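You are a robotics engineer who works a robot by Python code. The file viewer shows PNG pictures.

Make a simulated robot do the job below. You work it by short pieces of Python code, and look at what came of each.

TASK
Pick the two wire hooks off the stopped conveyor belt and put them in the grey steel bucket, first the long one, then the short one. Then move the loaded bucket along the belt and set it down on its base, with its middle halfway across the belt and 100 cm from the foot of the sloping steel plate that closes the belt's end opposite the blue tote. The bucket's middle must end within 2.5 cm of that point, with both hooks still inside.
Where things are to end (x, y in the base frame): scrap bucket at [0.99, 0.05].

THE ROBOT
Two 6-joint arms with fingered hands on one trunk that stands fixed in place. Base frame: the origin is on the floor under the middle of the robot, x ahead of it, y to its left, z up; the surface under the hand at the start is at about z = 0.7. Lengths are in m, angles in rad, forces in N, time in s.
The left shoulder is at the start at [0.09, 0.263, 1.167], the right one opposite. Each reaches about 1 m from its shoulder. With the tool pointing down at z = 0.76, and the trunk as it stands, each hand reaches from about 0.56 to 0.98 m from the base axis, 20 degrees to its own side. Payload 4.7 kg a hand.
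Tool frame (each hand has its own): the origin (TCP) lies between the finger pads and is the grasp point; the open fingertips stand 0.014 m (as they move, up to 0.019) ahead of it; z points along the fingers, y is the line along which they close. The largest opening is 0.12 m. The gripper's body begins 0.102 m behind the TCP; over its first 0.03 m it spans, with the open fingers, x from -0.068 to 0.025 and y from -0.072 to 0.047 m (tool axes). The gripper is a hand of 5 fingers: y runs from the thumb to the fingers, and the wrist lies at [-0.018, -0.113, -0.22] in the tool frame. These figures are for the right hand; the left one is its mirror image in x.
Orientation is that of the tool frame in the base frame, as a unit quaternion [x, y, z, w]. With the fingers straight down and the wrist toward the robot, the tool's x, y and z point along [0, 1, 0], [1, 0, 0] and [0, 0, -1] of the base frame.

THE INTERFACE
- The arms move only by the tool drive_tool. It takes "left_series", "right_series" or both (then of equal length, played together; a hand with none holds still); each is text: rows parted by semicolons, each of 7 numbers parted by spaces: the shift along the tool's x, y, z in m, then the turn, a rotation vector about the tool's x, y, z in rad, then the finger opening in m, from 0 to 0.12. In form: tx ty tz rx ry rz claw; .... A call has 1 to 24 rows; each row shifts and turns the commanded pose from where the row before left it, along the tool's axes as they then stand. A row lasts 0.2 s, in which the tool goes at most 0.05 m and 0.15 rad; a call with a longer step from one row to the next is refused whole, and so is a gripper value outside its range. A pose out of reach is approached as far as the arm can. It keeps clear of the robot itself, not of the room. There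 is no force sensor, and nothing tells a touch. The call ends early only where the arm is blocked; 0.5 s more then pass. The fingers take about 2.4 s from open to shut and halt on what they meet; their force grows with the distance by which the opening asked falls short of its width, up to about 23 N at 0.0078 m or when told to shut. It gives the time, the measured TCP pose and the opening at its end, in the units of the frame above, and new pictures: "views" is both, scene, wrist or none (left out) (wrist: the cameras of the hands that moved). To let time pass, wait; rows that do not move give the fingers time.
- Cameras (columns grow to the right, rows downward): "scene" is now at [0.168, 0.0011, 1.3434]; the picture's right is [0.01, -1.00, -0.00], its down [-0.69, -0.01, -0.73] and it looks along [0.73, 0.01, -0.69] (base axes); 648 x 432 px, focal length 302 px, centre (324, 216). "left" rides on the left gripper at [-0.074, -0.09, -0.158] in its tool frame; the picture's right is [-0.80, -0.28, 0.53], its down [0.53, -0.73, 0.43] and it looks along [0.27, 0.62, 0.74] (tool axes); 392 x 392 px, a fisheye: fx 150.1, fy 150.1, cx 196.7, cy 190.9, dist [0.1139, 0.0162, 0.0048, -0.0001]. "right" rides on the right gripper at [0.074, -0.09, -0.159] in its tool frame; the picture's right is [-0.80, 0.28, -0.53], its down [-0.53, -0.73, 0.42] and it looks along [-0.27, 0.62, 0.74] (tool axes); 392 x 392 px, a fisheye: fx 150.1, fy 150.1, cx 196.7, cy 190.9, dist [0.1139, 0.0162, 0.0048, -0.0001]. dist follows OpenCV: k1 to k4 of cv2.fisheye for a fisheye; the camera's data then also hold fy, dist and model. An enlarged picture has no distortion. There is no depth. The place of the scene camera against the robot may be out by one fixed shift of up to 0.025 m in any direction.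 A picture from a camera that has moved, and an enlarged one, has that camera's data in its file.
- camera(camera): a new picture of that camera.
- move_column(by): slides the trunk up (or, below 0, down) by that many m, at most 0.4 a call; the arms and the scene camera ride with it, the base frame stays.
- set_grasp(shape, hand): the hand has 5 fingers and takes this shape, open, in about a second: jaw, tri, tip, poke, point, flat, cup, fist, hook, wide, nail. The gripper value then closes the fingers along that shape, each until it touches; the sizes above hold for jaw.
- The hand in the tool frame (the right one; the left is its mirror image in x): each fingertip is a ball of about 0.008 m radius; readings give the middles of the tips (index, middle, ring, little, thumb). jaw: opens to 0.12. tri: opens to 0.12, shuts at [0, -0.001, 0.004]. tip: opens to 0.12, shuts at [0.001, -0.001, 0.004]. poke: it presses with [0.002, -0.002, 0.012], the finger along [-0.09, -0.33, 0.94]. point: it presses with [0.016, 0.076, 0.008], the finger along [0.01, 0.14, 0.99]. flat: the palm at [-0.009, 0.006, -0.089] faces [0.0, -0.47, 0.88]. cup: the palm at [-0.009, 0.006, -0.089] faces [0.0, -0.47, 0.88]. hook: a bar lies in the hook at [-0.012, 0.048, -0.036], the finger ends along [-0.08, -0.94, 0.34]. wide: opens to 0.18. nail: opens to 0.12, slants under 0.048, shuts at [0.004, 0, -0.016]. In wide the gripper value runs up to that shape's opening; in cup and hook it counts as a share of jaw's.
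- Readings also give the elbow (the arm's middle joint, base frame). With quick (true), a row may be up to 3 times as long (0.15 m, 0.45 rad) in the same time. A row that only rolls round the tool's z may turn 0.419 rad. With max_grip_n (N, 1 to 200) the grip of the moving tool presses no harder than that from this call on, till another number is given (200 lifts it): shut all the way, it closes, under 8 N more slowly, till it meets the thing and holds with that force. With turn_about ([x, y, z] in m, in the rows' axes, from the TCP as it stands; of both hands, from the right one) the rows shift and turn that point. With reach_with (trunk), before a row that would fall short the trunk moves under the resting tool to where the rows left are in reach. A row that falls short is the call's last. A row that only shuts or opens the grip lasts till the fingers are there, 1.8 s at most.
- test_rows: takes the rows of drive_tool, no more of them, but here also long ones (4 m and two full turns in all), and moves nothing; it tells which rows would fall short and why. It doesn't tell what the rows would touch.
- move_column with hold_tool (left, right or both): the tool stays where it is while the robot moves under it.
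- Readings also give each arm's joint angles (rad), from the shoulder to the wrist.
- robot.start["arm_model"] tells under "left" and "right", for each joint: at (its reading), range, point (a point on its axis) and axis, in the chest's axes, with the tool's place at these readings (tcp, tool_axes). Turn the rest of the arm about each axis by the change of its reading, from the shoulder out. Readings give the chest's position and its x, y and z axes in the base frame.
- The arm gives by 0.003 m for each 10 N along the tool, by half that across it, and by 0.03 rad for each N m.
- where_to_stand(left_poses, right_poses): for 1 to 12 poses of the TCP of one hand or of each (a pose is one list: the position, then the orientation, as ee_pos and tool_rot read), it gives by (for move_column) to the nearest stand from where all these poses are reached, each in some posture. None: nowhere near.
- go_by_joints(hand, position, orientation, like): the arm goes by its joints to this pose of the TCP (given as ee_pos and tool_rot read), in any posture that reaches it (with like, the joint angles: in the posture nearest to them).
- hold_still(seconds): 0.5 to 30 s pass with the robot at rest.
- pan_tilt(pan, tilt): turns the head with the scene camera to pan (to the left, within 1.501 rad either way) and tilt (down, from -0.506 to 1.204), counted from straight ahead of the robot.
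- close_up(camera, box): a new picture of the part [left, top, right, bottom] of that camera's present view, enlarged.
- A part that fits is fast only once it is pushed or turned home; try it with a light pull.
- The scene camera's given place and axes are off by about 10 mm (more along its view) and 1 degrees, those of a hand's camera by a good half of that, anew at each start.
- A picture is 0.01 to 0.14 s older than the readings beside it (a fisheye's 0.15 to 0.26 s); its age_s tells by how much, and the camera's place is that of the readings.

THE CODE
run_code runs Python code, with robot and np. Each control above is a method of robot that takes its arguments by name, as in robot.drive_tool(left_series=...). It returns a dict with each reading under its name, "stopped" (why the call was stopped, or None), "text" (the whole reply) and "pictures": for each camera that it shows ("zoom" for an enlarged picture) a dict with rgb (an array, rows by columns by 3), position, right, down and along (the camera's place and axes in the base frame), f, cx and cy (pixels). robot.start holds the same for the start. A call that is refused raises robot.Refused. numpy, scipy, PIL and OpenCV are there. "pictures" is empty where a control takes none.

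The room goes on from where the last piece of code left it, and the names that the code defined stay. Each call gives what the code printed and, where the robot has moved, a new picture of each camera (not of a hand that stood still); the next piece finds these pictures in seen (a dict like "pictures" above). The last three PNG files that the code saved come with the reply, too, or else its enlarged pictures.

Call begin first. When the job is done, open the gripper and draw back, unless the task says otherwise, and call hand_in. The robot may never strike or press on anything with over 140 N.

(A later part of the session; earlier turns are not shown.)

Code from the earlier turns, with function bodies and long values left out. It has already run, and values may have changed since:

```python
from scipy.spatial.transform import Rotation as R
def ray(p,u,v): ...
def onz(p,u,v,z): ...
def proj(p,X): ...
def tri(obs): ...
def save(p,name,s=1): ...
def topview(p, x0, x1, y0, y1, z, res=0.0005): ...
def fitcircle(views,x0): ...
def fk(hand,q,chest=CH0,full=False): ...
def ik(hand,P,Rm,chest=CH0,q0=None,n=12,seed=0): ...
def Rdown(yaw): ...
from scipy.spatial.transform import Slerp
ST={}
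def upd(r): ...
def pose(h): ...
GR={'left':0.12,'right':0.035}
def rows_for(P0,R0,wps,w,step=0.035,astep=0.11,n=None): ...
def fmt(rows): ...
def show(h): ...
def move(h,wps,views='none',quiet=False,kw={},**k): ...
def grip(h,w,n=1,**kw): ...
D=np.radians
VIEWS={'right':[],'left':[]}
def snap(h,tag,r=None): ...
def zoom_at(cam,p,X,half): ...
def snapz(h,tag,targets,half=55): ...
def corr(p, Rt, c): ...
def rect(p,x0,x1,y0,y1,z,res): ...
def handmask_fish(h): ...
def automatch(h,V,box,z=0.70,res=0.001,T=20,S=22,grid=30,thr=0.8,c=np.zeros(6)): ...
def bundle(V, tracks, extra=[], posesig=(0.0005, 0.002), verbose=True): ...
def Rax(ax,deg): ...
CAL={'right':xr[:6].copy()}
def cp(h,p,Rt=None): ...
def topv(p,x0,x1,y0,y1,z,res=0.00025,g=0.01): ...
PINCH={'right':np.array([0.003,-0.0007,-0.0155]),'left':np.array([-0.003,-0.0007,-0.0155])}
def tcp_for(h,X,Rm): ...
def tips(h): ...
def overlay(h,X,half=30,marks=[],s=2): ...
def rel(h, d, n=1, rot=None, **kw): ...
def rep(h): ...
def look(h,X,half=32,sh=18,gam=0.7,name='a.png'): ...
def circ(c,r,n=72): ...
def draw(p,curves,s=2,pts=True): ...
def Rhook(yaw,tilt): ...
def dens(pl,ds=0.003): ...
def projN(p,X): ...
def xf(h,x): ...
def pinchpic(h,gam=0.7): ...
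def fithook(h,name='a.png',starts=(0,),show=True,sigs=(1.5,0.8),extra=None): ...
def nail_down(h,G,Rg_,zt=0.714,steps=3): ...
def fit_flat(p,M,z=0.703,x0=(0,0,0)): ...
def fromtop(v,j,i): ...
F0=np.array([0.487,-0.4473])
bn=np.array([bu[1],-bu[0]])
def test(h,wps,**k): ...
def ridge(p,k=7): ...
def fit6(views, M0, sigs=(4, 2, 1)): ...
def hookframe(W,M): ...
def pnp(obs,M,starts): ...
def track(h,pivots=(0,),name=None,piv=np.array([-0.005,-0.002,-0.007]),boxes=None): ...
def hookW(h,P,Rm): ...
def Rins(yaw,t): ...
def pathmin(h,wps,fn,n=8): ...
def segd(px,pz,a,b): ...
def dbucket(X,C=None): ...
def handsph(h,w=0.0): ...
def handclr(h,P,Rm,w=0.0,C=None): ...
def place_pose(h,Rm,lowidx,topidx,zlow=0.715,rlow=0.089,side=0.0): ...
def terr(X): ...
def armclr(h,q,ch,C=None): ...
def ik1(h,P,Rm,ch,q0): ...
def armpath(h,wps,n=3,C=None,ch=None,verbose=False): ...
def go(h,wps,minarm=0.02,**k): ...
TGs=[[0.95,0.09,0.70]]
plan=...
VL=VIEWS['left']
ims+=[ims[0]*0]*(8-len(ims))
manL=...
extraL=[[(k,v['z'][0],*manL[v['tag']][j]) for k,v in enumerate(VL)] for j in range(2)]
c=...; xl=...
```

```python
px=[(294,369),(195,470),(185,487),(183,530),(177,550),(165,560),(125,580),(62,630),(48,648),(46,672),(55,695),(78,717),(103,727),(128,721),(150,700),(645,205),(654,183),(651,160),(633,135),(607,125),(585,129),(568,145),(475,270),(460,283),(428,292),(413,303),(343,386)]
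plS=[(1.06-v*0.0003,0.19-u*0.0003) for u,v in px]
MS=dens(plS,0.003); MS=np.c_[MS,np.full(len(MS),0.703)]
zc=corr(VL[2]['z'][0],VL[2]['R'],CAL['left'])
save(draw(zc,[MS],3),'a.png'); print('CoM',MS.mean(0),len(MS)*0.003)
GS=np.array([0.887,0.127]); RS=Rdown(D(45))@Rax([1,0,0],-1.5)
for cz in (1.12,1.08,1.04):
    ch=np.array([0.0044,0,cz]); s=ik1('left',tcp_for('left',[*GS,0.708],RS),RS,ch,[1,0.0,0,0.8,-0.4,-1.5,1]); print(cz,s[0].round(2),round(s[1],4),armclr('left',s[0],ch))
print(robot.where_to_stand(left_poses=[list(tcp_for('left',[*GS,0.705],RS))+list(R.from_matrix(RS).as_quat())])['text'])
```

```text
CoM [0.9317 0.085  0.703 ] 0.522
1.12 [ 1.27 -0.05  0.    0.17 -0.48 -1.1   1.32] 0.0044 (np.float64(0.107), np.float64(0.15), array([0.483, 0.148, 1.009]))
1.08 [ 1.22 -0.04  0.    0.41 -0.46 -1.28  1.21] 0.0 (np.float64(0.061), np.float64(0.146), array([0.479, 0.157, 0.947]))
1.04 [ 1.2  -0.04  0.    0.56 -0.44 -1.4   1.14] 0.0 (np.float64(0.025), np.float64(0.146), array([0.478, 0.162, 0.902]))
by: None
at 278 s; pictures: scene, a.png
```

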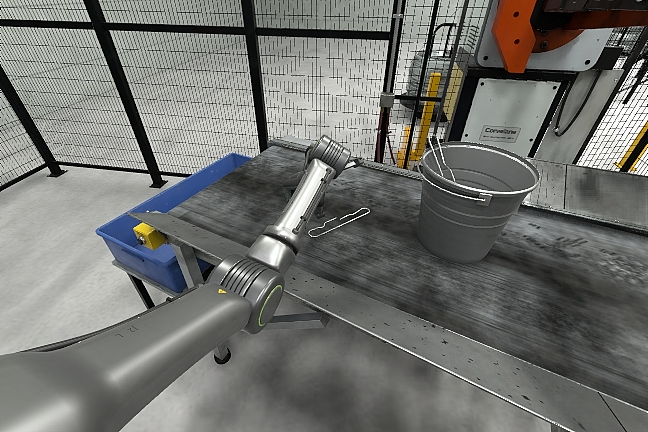

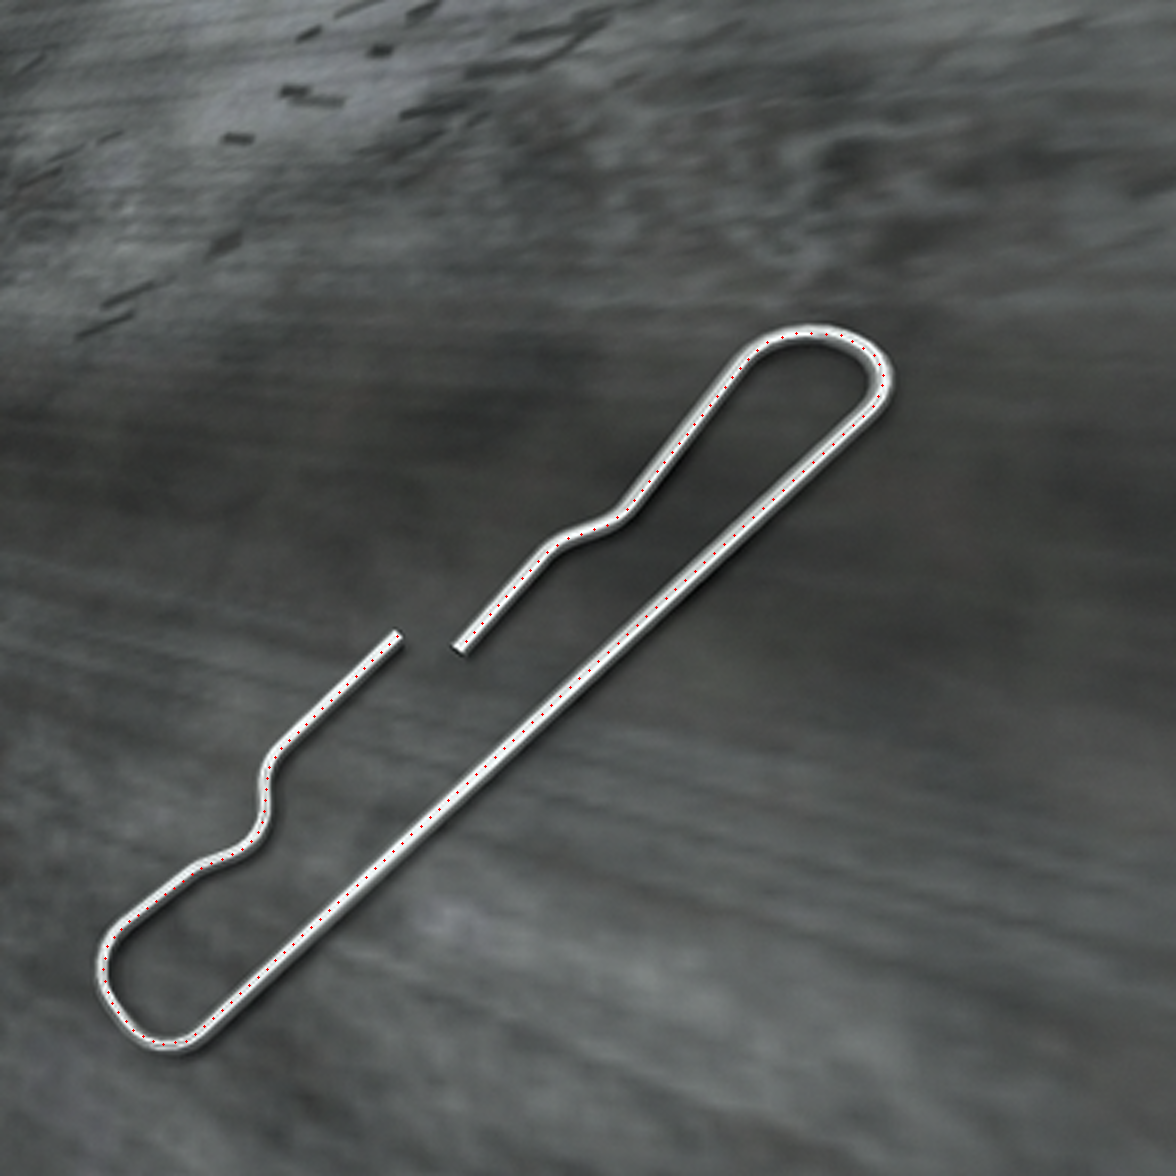

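```python
go('left',[([0.85,0.15,0.83],Rdown(D(45)))],quiet=True)
upd(robot.move_column(by=-0.05)); show('left'); print(ST['left_elbow'])
for lean in (0,3,6):
    Rm=RS@Rax([0,1,0],-lean)
    print(lean,Rm[:,2],test('left',[(tcp_for('left',[*GS,0.75],Rm),Rm),(tcp_for('left',[*GS,0.703],Rm),Rm)]))
    print(armpath('left',[(tcp_for('left',[*GS,0.75],Rm),Rm),(tcp_for('left',[*GS,0.703],Rm),Rm)],n=2,verbose=True))
```

```text
left P [0.8504 0.1496 0.7794] y [0.7061 0.708  0.0082] z [ 0.0049  0.0066 -1.    ] w 0.0389 q [1.072, -0.023, 0.0, 1.016, -0.438, -1.681, 0.969] chest z 1.0788 t 280.4
[0.457, 0.1815, 0.8921]
0 [ 0.0185  0.0185 -0.9997] True
[ 1.12 -0.03  0.    0.82 -0.44 -1.55  1.04] 0.0 0.043 0.16 [0.469 0.173 0.91 ]
[ 1.19 -0.03  0.    0.59 -0.44 -1.41  1.13] 0.0 0.06 0.143 [0.478 0.162 0.938]
[ 1.19 -0.04  0.    0.52 -0.45 -1.35  1.16] 0.0 0.056 0.143 [0.477 0.16  0.937]
[ 1.2  -0.04  0.    0.43 -0.46 -1.28  1.21] 0.0 0.055 0.147 [0.478 0.156 0.942]
(np.float64(0.043), np.float64(0.143))
3 [ 0.0555 -0.0185 -0.9983] True
[ 1.1  -0.03  0.    0.85 -0.43 -1.55  1.05] 0.0 0.038 0.164 [0.466 0.176 0.903]
[ 1.14 -0.03  0.    0.69 -0.43 -1.42  1.12] 0.0 0.046 0.152 [0.472 0.168 0.919]
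[ 1.14 -0.04  0.    0.64 -0.44 -1.36  1.15] 0.0 0.038 0.153 [0.47  0.167 0.916]
[ 1.14 -0.04  0.    0.57 -0.45 -1.3   1.19] 0.0 0.033 0.157 [0.469 0.165 0.915]
(np.float64(0.033), np.float64(0.152))
6 [ 0.0923 -0.0555 -0.9942] True
[ 1.08 -0.03  0.    0.89 -0.42 -1.54  1.05] 0.0 0.034 0.169 [0.463 0.178 0.897]
[ 1.1  -0.03  0.    0.77 -0.41 -1.41  1.13] 0.0 0.033 0.162 [0.465 0.174 0.903]
[ 1.09 -0.04  0.    0.73 -0.42 -1.36  1.15] 0.0 0.024 0.163 [0.463 0.173 0.898]
[ 1.08 -0.04  0.    0.67 -0.44 -1.3   1.18] 0.0 0.017 0.167 [0.461 0.172 0.896]
(np.float64(0.017), np.float64(0.162))
at 280 s; pictures: scene, right, left
```

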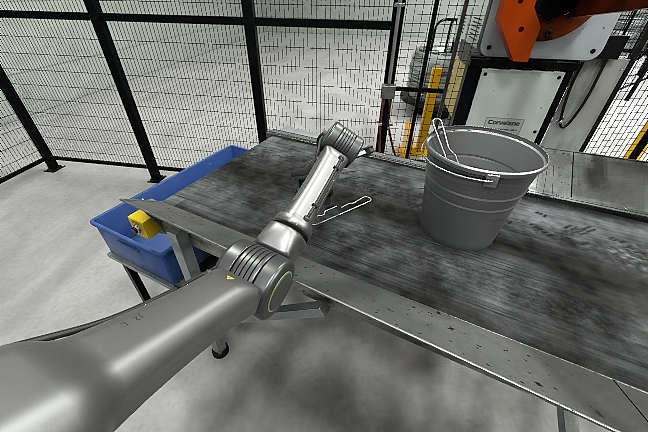

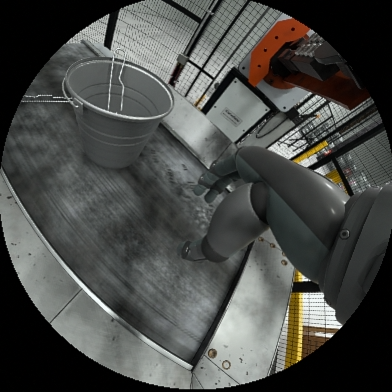

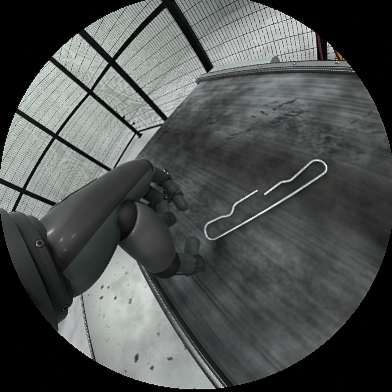

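```python
GR['left']=0.046
GS2=GS+0.001*np.array([0.707,0.707])
nail_down('left',GS2,RS,zt=0.716,steps=3)
look('left',[*GS,0.712],half=40,sh=22);
```

```text
P [0.8888 0.1276 0.6986] z [ 0.0177  0.0165 -0.9997] w 0.0451 idx [-0.0007, 0.0324, -0.0145] th [-0.001, -0.0323, -0.0171] tipz 0.7139 0.7149
P [0.8888 0.1276 0.6976] z [ 0.0177  0.0165 -0.9997] w 0.0451 idx [-0.0007, 0.0324, -0.0145] th [-0.001, -0.0323, -0.0171] tipz 0.7129 0.7139
P [0.8894 0.1288 0.6974] z [ 0.0195  0.0157 -0.9997] w 0.0452 idx [-0.0002, 0.0302, -0.0152] th [-0.001, -0.0323, -0.0171] tipz 0.7133 0.7137
P [0.8893 0.1295 0.6962] z [ 0.0203  0.0175 -0.9996] w 0.046 idx [-0.0023, 0.0304, -0.0146] th [-0.001, -0.0323, -0.0171] tipz 0.7116 0.7124
[[0.9122 0.149  0.7116]
 [0.8667 0.1058 0.7124]]
at 287 s; pictures: scene, left, a.png
```

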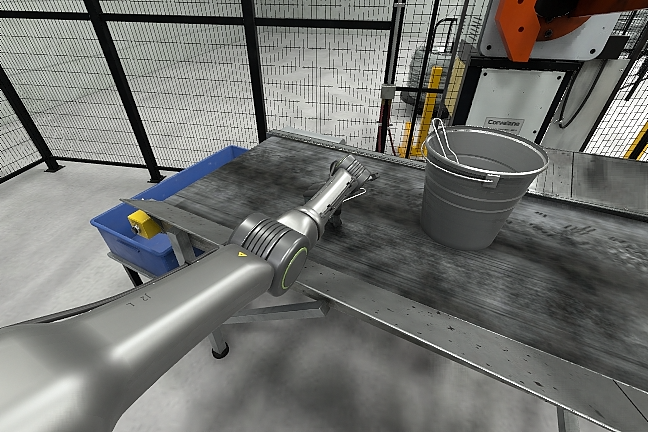

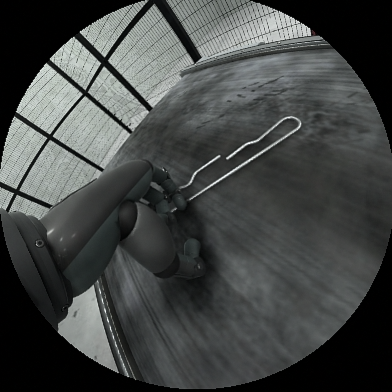

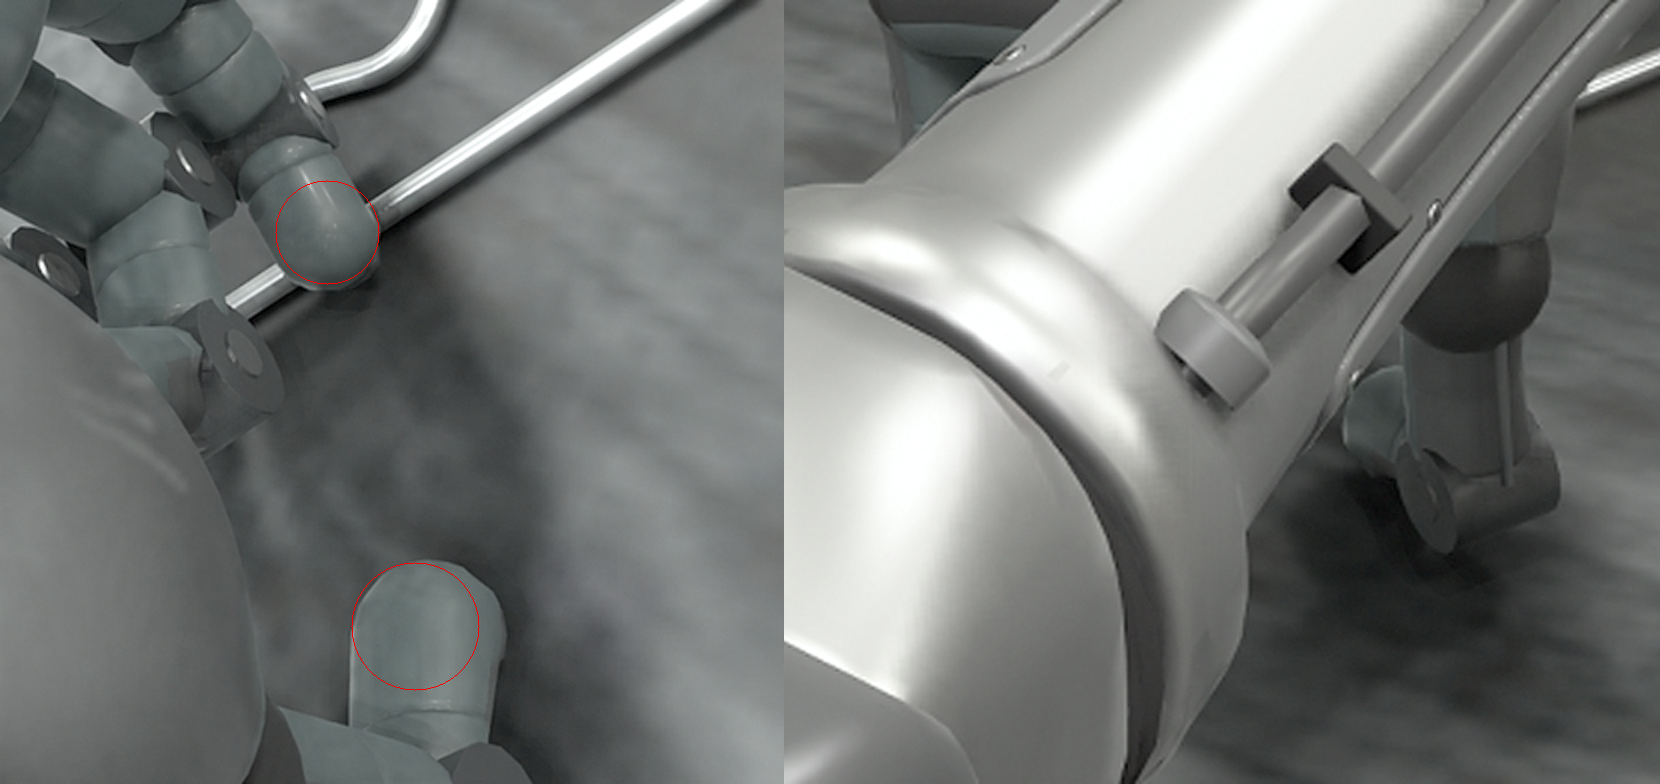

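```python
prev=seen['left']
rel('left',[0,0,0.05],n=4); upd(robot.hold_still(seconds=0.5)); rep('left')
p=robot.camera(camera='left')['pictures']['left']
ims=[topv(q,0.80,1.10,-0.05,0.25,0.7035,res=0.0006,g=0.05) for q in (cp('left',p),corr(VL[5]['p'],VL[5]['R'],CAL['left']),corr(VL[2]['p'],VL[2]['R'],CAL['left']))]
save(np.hstack(ims),'a.png')
print(GS,GS2,PINCH['left'],ST['left_ee_pos'],p['position'])
```

```text
P [0.8886 0.1282 0.7439] z [ 0.0158  0.0172 -0.9997] w 0.0457 idx [-0.0022, 0.0319, -0.0145] th [-0.001, -0.0323, -0.0171] tipz 0.7591 0.7602
[0.887 0.127] [0.8877 0.1277] [-0.003  -0.0007 -0.0155] [0.8886, 0.1282, 0.7439] [0.8744 0.0088 0.901 ]
at 289 s; pictures: scene, left, a.png
```

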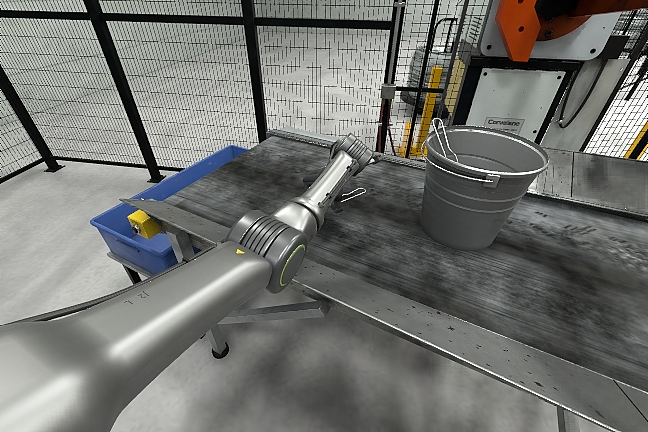

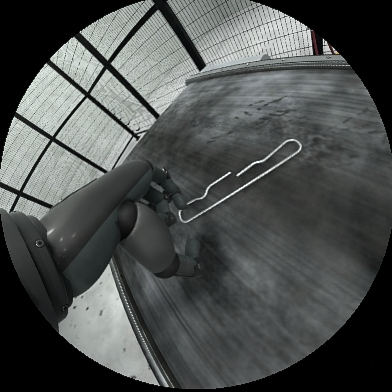

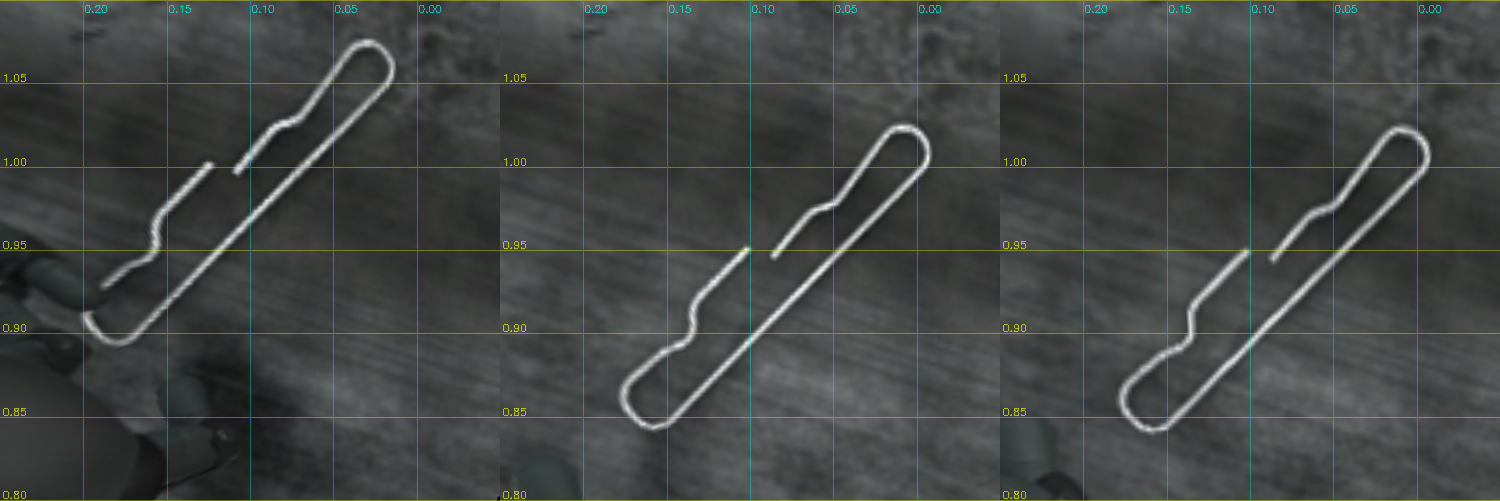

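```python
MS1=fit_flat(cp('left',p),MS,x0=(0.051,0.021,0))
def onmodel(W,M,pt):
    Rh,th=hookframe(W,M); return Rh@np.array([*pt,0.703])+th
UPT=(0.8482,0.1702); NPT=(0.887,0.127); FPT=(1.0165,0.0005)
US=onmodel(MS1,MS,UPT)[:2]; print('U',US)
RU=Rdown(D(-45))@Rax([1,0,0],-1.0); GR['left']=0.02
wps=[([0.87,0.19,0.78],Rdown(D(-10))),(tcp_for('left',[*US,0.76],RU),RU),(tcp_for('left',[*US,0.705],RU),RU)]
print(test('left',wps),armpath('left',wps,n=2,verbose=True))
go('left',wps[:2])
upd(robot.hold_still(seconds=0.5))
p=robot.camera(camera='left')['pictures']['left']
MS1=fit_flat(cp('left',p),MS1); US=onmodel(MS1,MS,UPT)[:2]; print('U',US)
save(draw(cp('left',p),[MS1[::2]],2),'a.png')
```

```text
flat fit [ 0.0525  0.022  -0.0045] -0.7918522357940674
U [0.9011 0.1925]
left hand would fall short: row 17 (row 17: the arm is stretched; short by 0.018 m and 0.0 rad; the last pose is in reach with the trunk moved by -0.05 m; with reach_with the robot looks for a place from which the rows are in reach)
left fingertips at the last pose, as now bent (base frame): [[0.925, 0.17, 0.706], [0.907, 0.204, 0.746], [0.918, 0.221, 0.756], [0.926, 0.232, 0.764], [0.88, 0.216, 0.705]]
[ 1.03  0.06  0.    1.01 -0.16 -1.42  0.54] 0.0 0.025 0.23 [0.462 0.221 0.88 ]
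[ 0.99  0.2   0.    1.1   0.25 -1.4   0.04] 0.0 0.036 0.314 [0.463 0.283 0.878]
[ 1.05  0.25  0.    0.88  0.51 -1.28 -0.34] 0.0 0.048 0.337 [0.476 0.296 0.906]
[ 1.24  0.29  0.    0.35  0.79 -1.12 -0.88] 0.0 0.103 0.357 [0.507 0.286 0.989]
[ 1.28  0.28  0.    0.17  0.84 -1.02 -0.98] 0.0019 0.106 0.357 [0.511 0.276 1.005]
[ 1.25  0.26  0.    0.17  0.84 -0.98 -1.  ] 0.007 0.086 0.359 [0.508 0.276 0.989]
False (np.float64(0.025), np.float64(0.23))
left P [0.9055 0.1942 0.7436] y [ 0.7091 -0.7047  0.0223] z [ 0.0169 -0.0146 -0.9997] w 0.0191 q [1.194, 0.286, 0.0, 0.473, 0.77, -1.169, -0.822] chest z 1.0774 t 293.5
  err [ 0.0016  0.0002 -0.0009] [-0.0023 -0.0045  0.0031]
flat fit [-0.0012 -0.0014  0.0036] -0.7634324431419373
U [0.8996 0.1909]
at 294 s; pictures: scene, left, a.png
```

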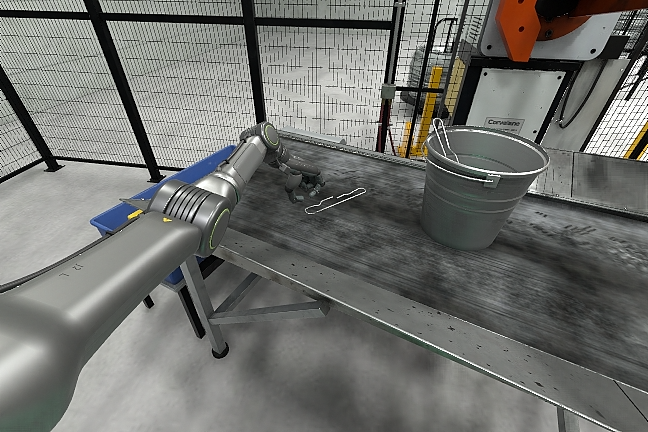

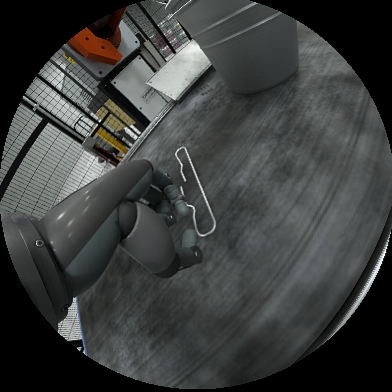

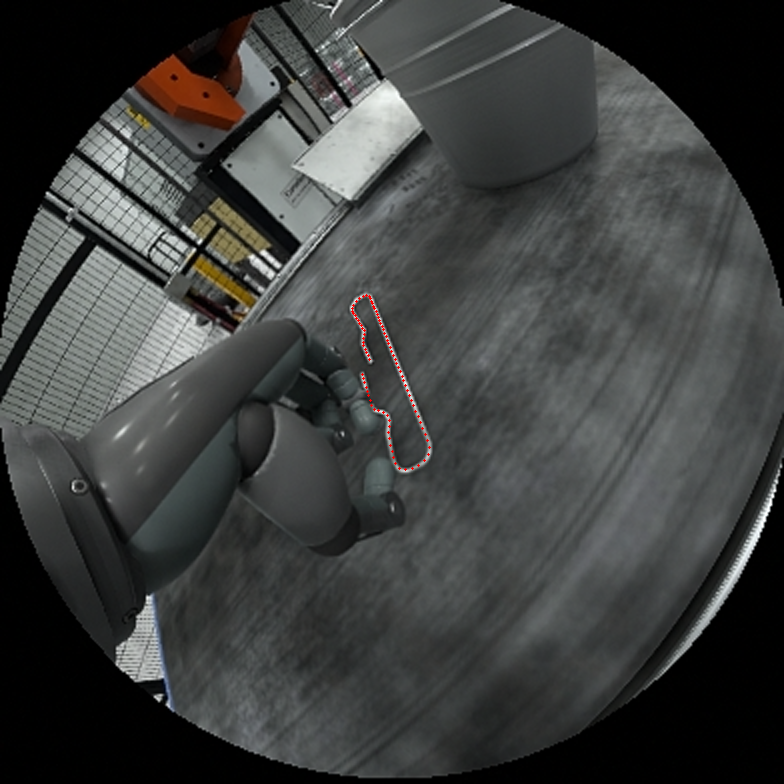

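```python
upd(robot.move_column(by=-0.035,hold_tool='left')); show('left')
def tractrix(near,far,pull,dist,n):
    near=np.array(near,float);far=np.array(far,float);L=np.linalg.norm(far-near);out=[]
    for k in range(n):
        for _ in range(20):
            near=near+pull*dist/n/20; v=far-near; far=near+v/np.linalg.norm(v)*L
        v=far-near; out.append((near.copy(),np.degrees(np.arctan2(v[1],v[0]))))
    return out
FS=onmodel(MS1,MS,FPT)[:2]; h0=np.degrees(np.arctan2(*(FS-US)[::-1])); print(FS,h0)
RU=Rdown(D(-39))@Rax([1,0,0],-1.5)
pull=np.array([np.cos(D(185)),np.sin(D(185))])
tr=tractrix(US,FS,pull,0.09,3); print(tr)
wps=[(tcp_for('left',[*US,0.705],RU),RU)]+[(tcp_for('left',[*q,0.713],RU),Rax([0,0,1],hh-h0)@RU) for q,hh in tr]
print(test('left',wps),armpath('left',wps,n=1,verbose=True))
```

```text
left P [0.9033 0.1933 0.7462] y [ 0.7091 -0.7047  0.0223] z [ 0.0169 -0.0146 -0.9997] w 0.0191 q [1.197, 0.302, 0.0, 0.574, 0.752, -1.255, -0.754] chest z 1.0414 t 295.4
[1.0677 0.021 ] -45.291828907242234
[(array([0.8697, 0.1883]), np.float64(-39.99361511842495)), (array([0.8398, 0.1857]), np.float64(-35.14459585694059)), (array([0.8099, 0.183 ]), np.float64(-30.738242224882885))]
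[ 1.15  0.27  0.    0.5   0.71 -1.11 -0.71] 0.0 0.033 0.352 [0.494 0.29  0.914]
[ 0.99  0.25  0.    0.9   0.58 -1.26 -0.46] 0.0 -0.008 0.349 [0.464 0.303 0.849]
[ 0.89  0.23  0.    1.13  0.49 -1.35 -0.31] 0.0 -0.023 0.349 [0.44  0.305 0.81 ]
[ 0.81  0.2   0.    1.31  0.41 -1.43 -0.19] 0.0 -0.026 0.351 [0.418 0.303 0.78 ]
True (np.float64(-0.026), np.float64(0.349))
at 295 s; pictures: scene, right
```

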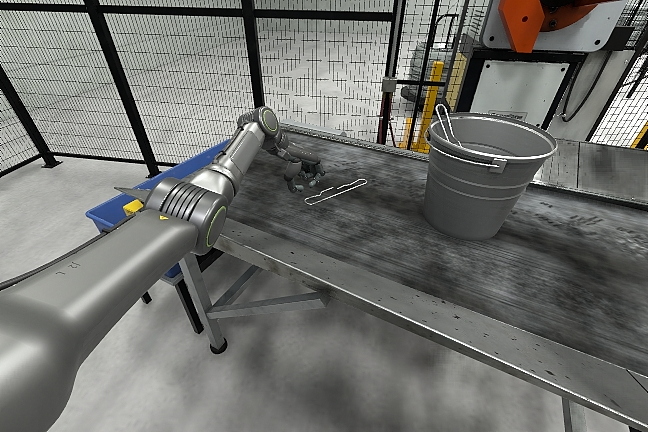

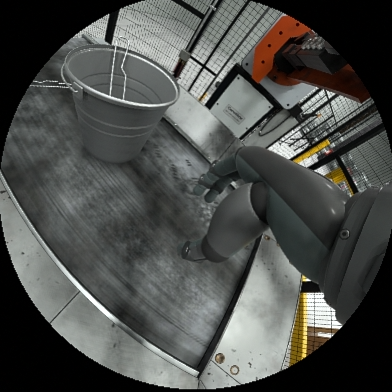

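```python
def recheck(h,W,M,pt):
    p=robot.camera(camera=h)['pictures'][h]
    W2=fit_flat(cp(h,p),W); return W2,onmodel(W2,M,pt)[:2],p
go('left',[(tcp_for('left',[*US,0.73],RU),RU)],step=0.015)
upd(robot.hold_still(seconds=0.5))
MS1,US,p=recheck('left',MS1,MS,UPT); print(US)
c=tips('left')[[0,4]].mean(0)
rel('left',[US[0]-c[0],US[1]-c[1],0.715-c[2]],n=3); rep('left')
look('left',[*US,0.712],half=40,sh=22);
```

```text
left P [0.9027 0.1928 0.7138] y [ 0.775  -0.6314  0.0269] z [ 0.0184 -0.0201 -0.9996] w 0.0191 q [1.138, 0.279, 0.0, 0.621, 0.696, -1.194, -0.653] chest z 1.0413 t 297.5
  err [ 0.0004  0.0003 -0.0007] [-0.0035  0.0019 -0.0031]
flat fit [0.0008 0.0009 0.0009] -0.6949511766433716
[0.9003 0.1917]
P [0.9035 0.1934 0.6991] z [ 0.0166 -0.0209 -0.9996] w 0.0191 idx [-0.0029, 0.0176, -0.0151] th [-0.0033, -0.0199, -0.0156] tipz 0.7147 0.7142
at 299 s; pictures: scene, left, a.png
```

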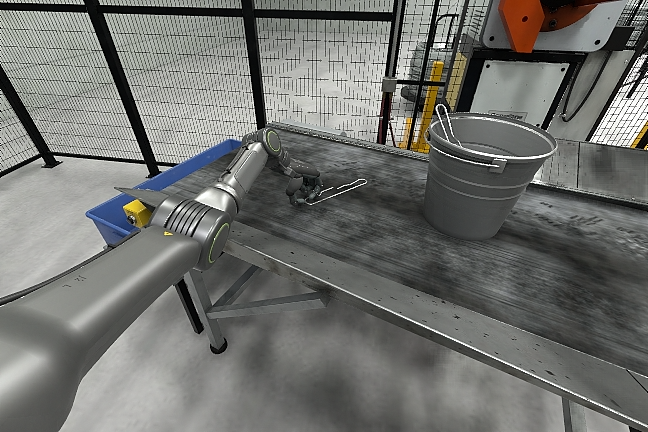

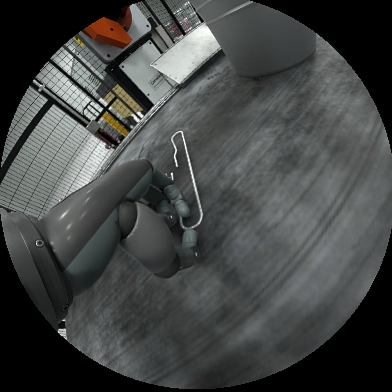

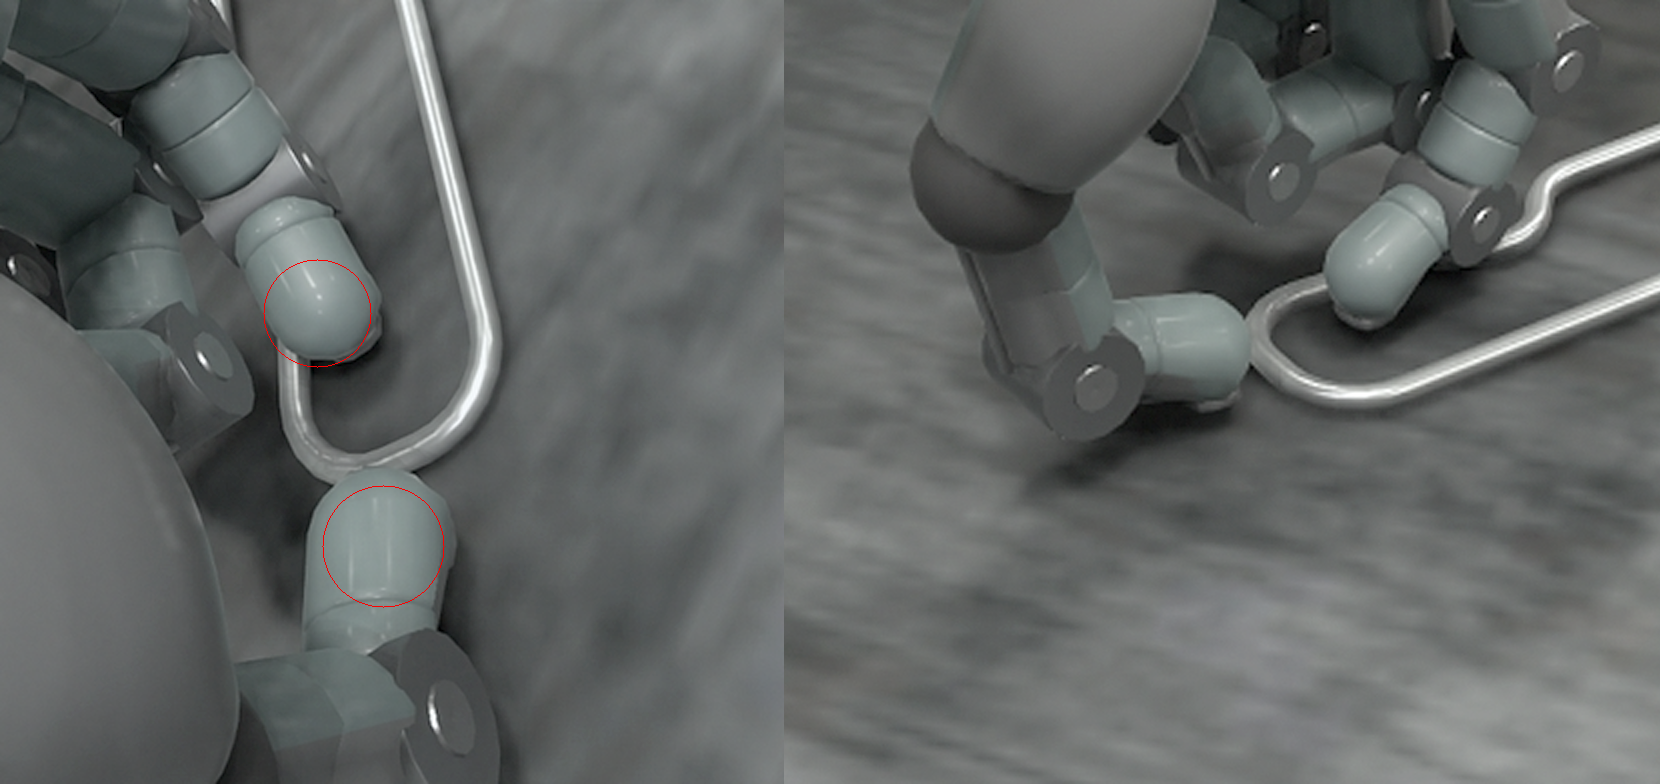

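```python
for k in range(4):
    rel('left',[0,0,-0.002]); rep('left')
grip('left',0.0,n=1,max_grip_n=5); grip('left',0.0,n=4); rep('left')
rel('left',[0,0,0.005],n=2); rep('left')
a=pinchpic('left')
rel('left',np.r_[pull*0.012,0],n=2,rot=Rax([0,0,1],2)); rep('left'); print(armclr('left',ST['left_joint angles'],np.array(ST['chest position'])))
upd(robot.hold_still(seconds=0.5))
b=pinchpic('left'); save(np.hstack([a,b]),'a.png',1.5); show('left')
```

```text
P [0.9047 0.1942 0.6969] z [ 0.0184 -0.0201 -0.9996] w 0.0191 idx [-0.0029, 0.0176, -0.0151] th [-0.0033, -0.0199, -0.0156] tipz 0.7125 0.712
P [0.9051 0.1931 0.6955] z [ 0.0184 -0.0201 -0.9996] w 0.0191 idx [-0.0029, 0.0176, -0.0151] th [-0.0033, -0.0199, -0.0156] tipz 0.7111 0.7106
P [0.9053 0.1936 0.6928] z [ 0.0184 -0.0201 -0.9996] w 0.0191 idx [-0.0029, 0.0176, -0.0151] th [-0.0033, -0.0199, -0.0156] tipz 0.7084 0.7079
P [0.9048 0.1935 0.6926] z [ 0.0192 -0.0219 -0.9996] w 0.0192 idx [-0.0029, 0.0176, -0.0151] th [-0.0026, -0.0195, -0.0169] tipz 0.7082 0.7089
width 0.0081 tips [-0.0044, 0.0109, -0.0153] [-0.0028, -0.0139, -0.0171] None
width 0.0021 tips [-0.0053, 0.0084, -0.0151] [-0.0026, -0.0105, -0.0176] None
P [0.9049 0.194  0.6925] z [ 0.0184 -0.02   -0.9996] w 0.0021 idx [-0.0053, 0.0084, -0.0151] th [-0.0026, -0.0105, -0.0176] tipz 0.7078 0.7098
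P [0.9035 0.1927 0.6962] z [ 0.0166 -0.0209 -0.9996] w 0.0007 idx [-0.0053, 0.0084, -0.0151] th [-0.0025, -0.0109, -0.0159] tipz 0.7115 0.7118
P [0.8915 0.1932 0.6965] z [ 0.016  -0.0188 -0.9997] w 0.0 idx [-0.004, 0.0079, -0.0135] th [-0.0025, -0.0109, -0.0159] tipz 0.7102 0.7121
(np.float64(0.011), np.float64(0.352), array([0.478, 0.3  , 0.878]))
left P [0.8914 0.193  0.6965] y [ 0.7955 -0.6055  0.0215] z [ 0.0134 -0.0179 -0.9998] w 0.0 q [1.066, 0.265, 0.0, 0.738, 0.651, -1.213, -0.581] chest z 1.0413 t 305.8
at 306 s; pictures: scene, left, a.png
```

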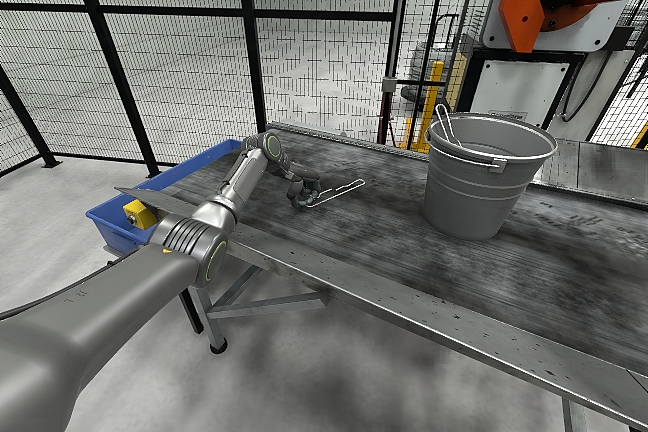

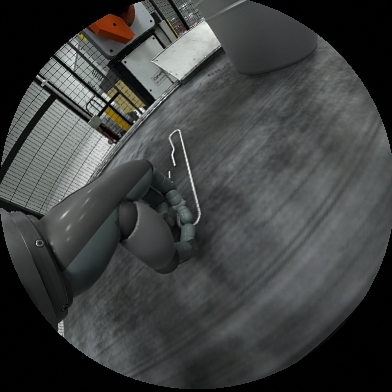

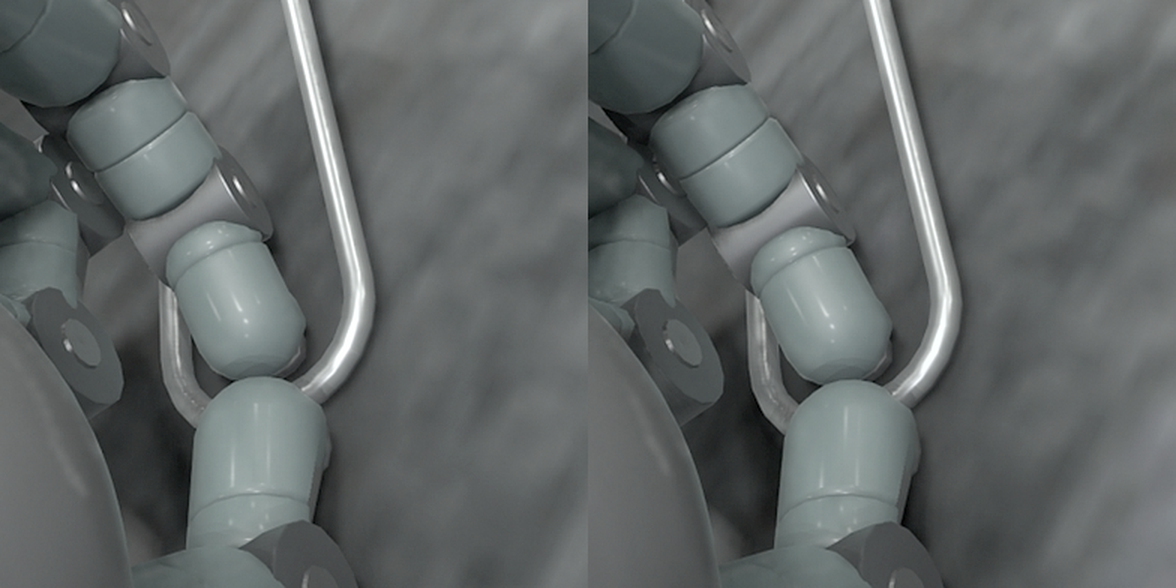

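```python
def best_raise(h,qmin=0.5,maxr=0.08):
    P,Rm=pose(h); ch=np.array(ST['chest position']); q=np.array(ST[h+'_joint angles']); P=fk(h,q,ch)[0]; by=0
    for b in np.arange(0.01,maxr+1e-6,0.01):
        q,e=ik1(h,P,Rm,ch+[0,0,b],q)
        if e>1e-3 or q[3]<qmin: break
        by=b
    return by
ims=[]
for dist,dy in ((0.018,3.1),(0.025,4.2),(0.035,5.2)):
    by=best_raise('left'); 
    if by>0: upd(robot.move_column(by=by,hold_tool='left'))
    P,Rm=pose('left'); tgt=P+np.r_[pull*dist,0]
    mt=armpath('left',[(tgt,Rax([0,0,1],dy)@Rm)],n=1); print('raise',by,'P',P,'clr',mt)
    assert mt[0]>0.005
    rel('left',np.r_[pull*dist,0],n=int(dist/0.007)+1,rot=Rax([0,0,1],dy)); rep('left')
    upd(robot.hold_still(seconds=0.5)); ims.append(pinchpic('left'))
save(np.hstack(ims),'a.png',1.2); show('left')
```

```text
raise 0.06999999999999999 P [0.8918 0.1934 0.696 ] clr (np.float64(0.028), np.float64(0.351))
P [0.8727 0.191  0.6963] z [ 0.0217 -0.0111 -0.9997] w 0.0 idx [-0.004, 0.0075, -0.0141] th [-0.0025, -0.0124, -0.0164] tipz 0.7106 0.7124
raise 0.06999999999999999 P [0.8736 0.1916 0.6959] clr (np.float64(0.041), np.float64(0.35))
P [0.8475 0.1891 0.6956] z [ 0.0241 -0.0138 -0.9996] w 0.0002 idx [-0.0046, 0.0084, -0.0148] th [-0.0033, -0.0107, -0.0165] tipz 0.7106 0.7118
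raise 0.06999999999999999 P [0.8493 0.1899 0.6945] clr (np.float64(0.05), np.float64(0.353))
P [0.8118 0.1857 0.6953] z [ 0.0248 -0.0126 -0.9996] w 0.0003 idx [-0.0046, 0.0084, -0.0148] th [-0.0026, -0.0113, -0.0166] tipz 0.7103 0.7116
left P [0.8122 0.1855 0.6954] y [ 0.9097 -0.4144  0.0278] z [ 0.0248 -0.0126 -0.9996] w 0.0003 q [0.71, 0.129, 0.0, 0.885, 0.414, -0.93, -0.398] chest z 1.2486 t 317.1
at 317 s; pictures: scene, right, left, a.png
```

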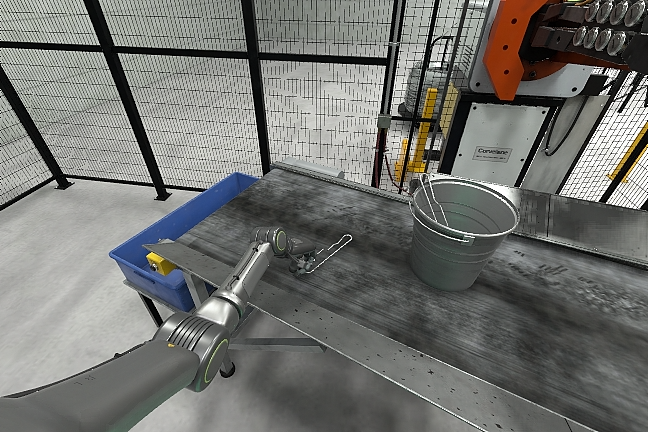

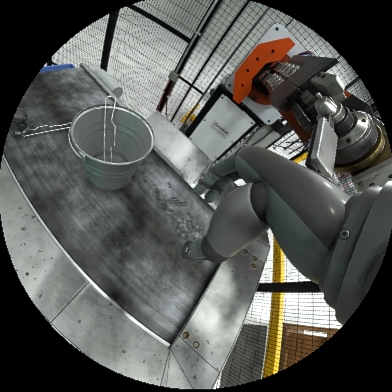

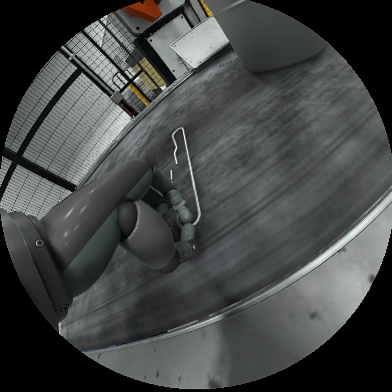

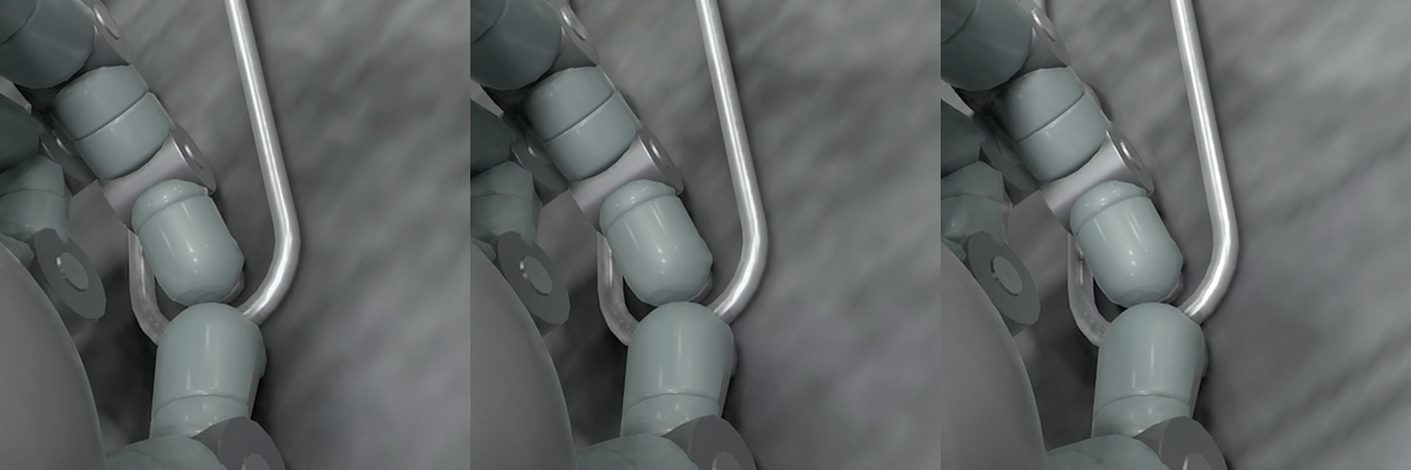

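```python
grip('left',0.02,n=2)
rel('left',[0,0,0.03],n=3)
GR['left']=0.046
go('left',[([0.82,0.18,0.84],Rdown(D(10)))],quiet=True)
go('left',[([0.82,0.15,0.84],Rdown(D(58)))],quiet=True)
upd(robot.move_column(by=-0.09)); upd(robot.hold_still(seconds=0.5)); show('left')
def moved(W,pt_from,pt_to,dyaw):
    return (W-[*pt_from,0])@Rax([0,0,1],dyaw).T+[*pt_to,0]
guess=moved(MS1,US,(0.809,0.183),14.5)
MS2,GS,p=recheck('left',guess,MS,NPT)
U2=onmodel(MS2,MS,UPT)[:2];F2=onmodel(MS2,MS,FPT)[:2]; h2=np.degrees(np.arctan2(*(F2-U2)[::-1])); print(GS,U2,F2,h2)
save(draw(cp('left',p),[MS2[::2]],2),'a.png')
RS=Rdown(D(h2+90.3))@Rax([1,0,0],-1.5)
for cz in (1.16,1.14,1.12,1.10):
    ch=np.array([0.0044,0,cz]); s=ik1('left',tcp_for('left',[*GS,0.706],RS),RS,ch,[1,0.0,0,0.8,-0.4,-1.5,1]); print(cz,s[0].round(2),round(s[1],4),armclr('left',s[0],ch))
```

```text
width 0.0203 tips [-0.0024, 0.0185, -0.0154] [-0.0031, -0.0198, -0.0159] None
left P [0.8198 0.1501 0.7505] y [ 0.5253  0.8509 -0.0005] z [-0.0019  0.0005 -1.    ] w 0.0455 q [0.97, -0.084, 0.0, 0.883, -0.555, -1.614, 1.262] chest z 1.1591 t 326.4
flat fit [-0.0021 -0.0013 -0.0332] -0.8180996179580688
[0.8563 0.1514] [0.809  0.1851] [1.0103 0.0562] -32.64442079617647
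1.16 [ 1.21 -0.06  0.    0.17 -0.54 -1.19  1.53] 0.0047 (np.float64(0.113), np.float64(0.159), array([0.476, 0.15 , 1.025]))
1.14 [ 1.19 -0.06  0.    0.27 -0.53 -1.27  1.48] 0.0 (np.float64(0.095), np.float64(0.155), array([0.474, 0.154, 0.997]))
1.12 [ 1.14 -0.06  0.    0.45 -0.53 -1.38  1.41] 0.0 (np.float64(0.066), np.float64(0.155), array([0.467, 0.161, 0.957]))
1.1 [ 1.12 -0.06  0.    0.54 -0.52 -1.44  1.37] 0.0 (np.float64(0.046), np.float64(0.155), array([0.464, 0.163, 0.931]))
at 326 s; pictures: scene, right, left, a.png
```

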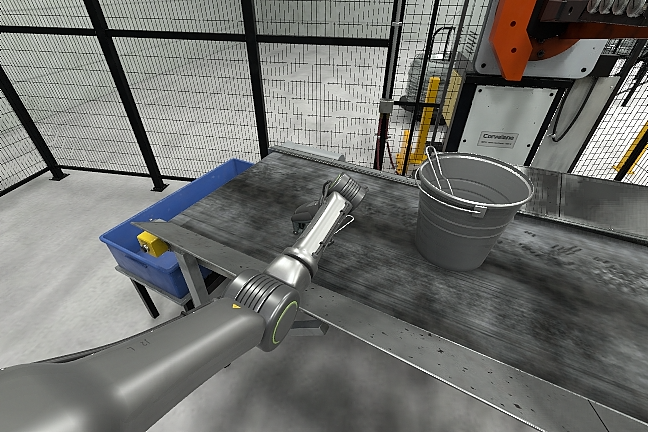

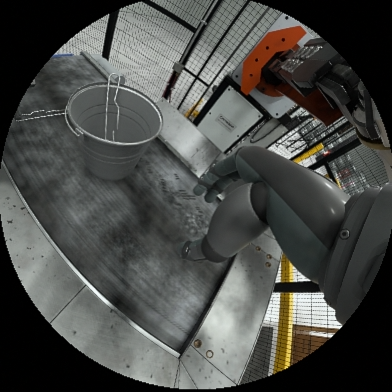

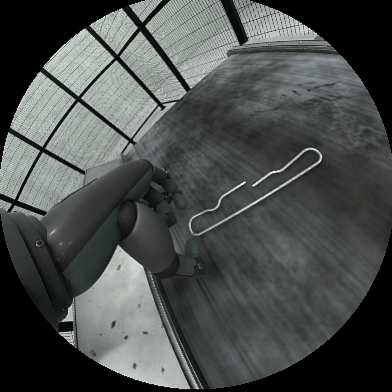

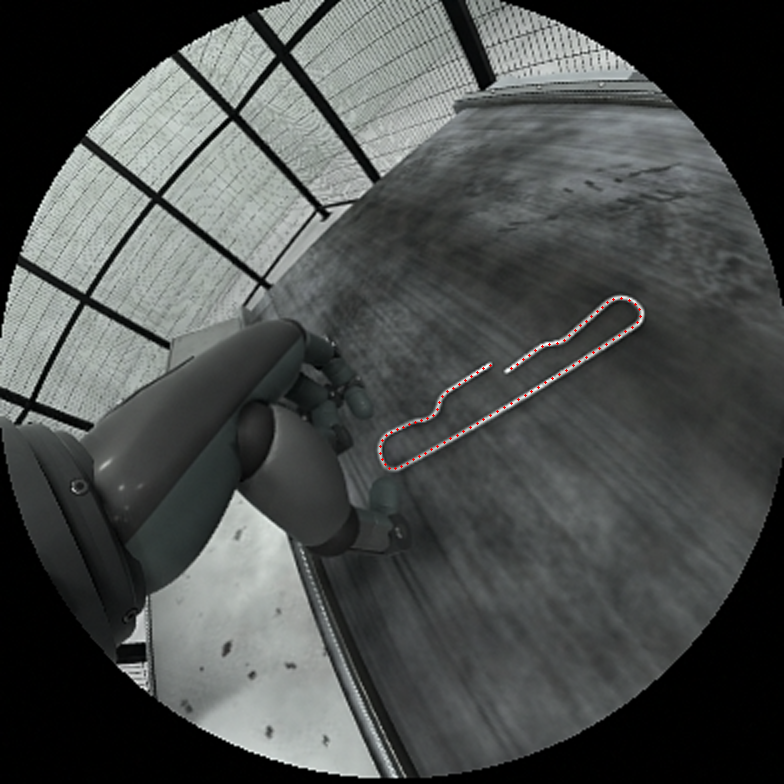

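```python
upd(robot.move_column(by=-0.045,hold_tool='left'))
yv=RS[:2,1]
go('left',[(tcp_for('left',[*(GS+0.001*yv),0.76],RS),RS),(tcp_for('left',[*(GS+0.001*yv),0.73],RS),RS)],step=0.02)
upd(robot.hold_still(seconds=0.5))
MS2b,GSb,p=recheck('left',MS2,MS,NPT); print(GSb)
save(draw(cp('left',p),[MS2b[::2]],2),'b.png')
assert np.linalg.norm(GSb-GS)<0.004
GS=(GS+GSb)/2; G_=GS+0.001*yv
c=tips('left')[[0,4]].mean(0)
rel('left',[G_[0]-c[0],G_[1]-c[1],0.715-c[2]],n=3); rep('left')
look('left',[*GS,0.712],half=40,sh=22);
```

```text
left P [0.8552 0.1559 0.7139] y [0.5358 0.8439 0.0286] z [ 0.0136  0.0252 -0.9996] w 0.0455 q [1.091, -0.056, 0.0, 0.649, -0.529, -1.501, 1.325] chest z 1.1165 t 329.7
  err [ 0.0003  0.0011 -0.0006] [ 0.0031  0.0005 -0.0011]
flat fit [ 0.0006 -0.0009  0.0016] -0.7555393576622009
[0.8568 0.1504]
P [0.8545 0.1524 0.7005] z [ 0.0136  0.0252 -0.9996] w 0.0455 idx [-0.002, 0.0328, -0.0147] th [-0.0025, -0.0321, -0.0162] tipz 0.7161 0.7158
at 331 s; pictures: scene, right, left, b.png, a.png
```

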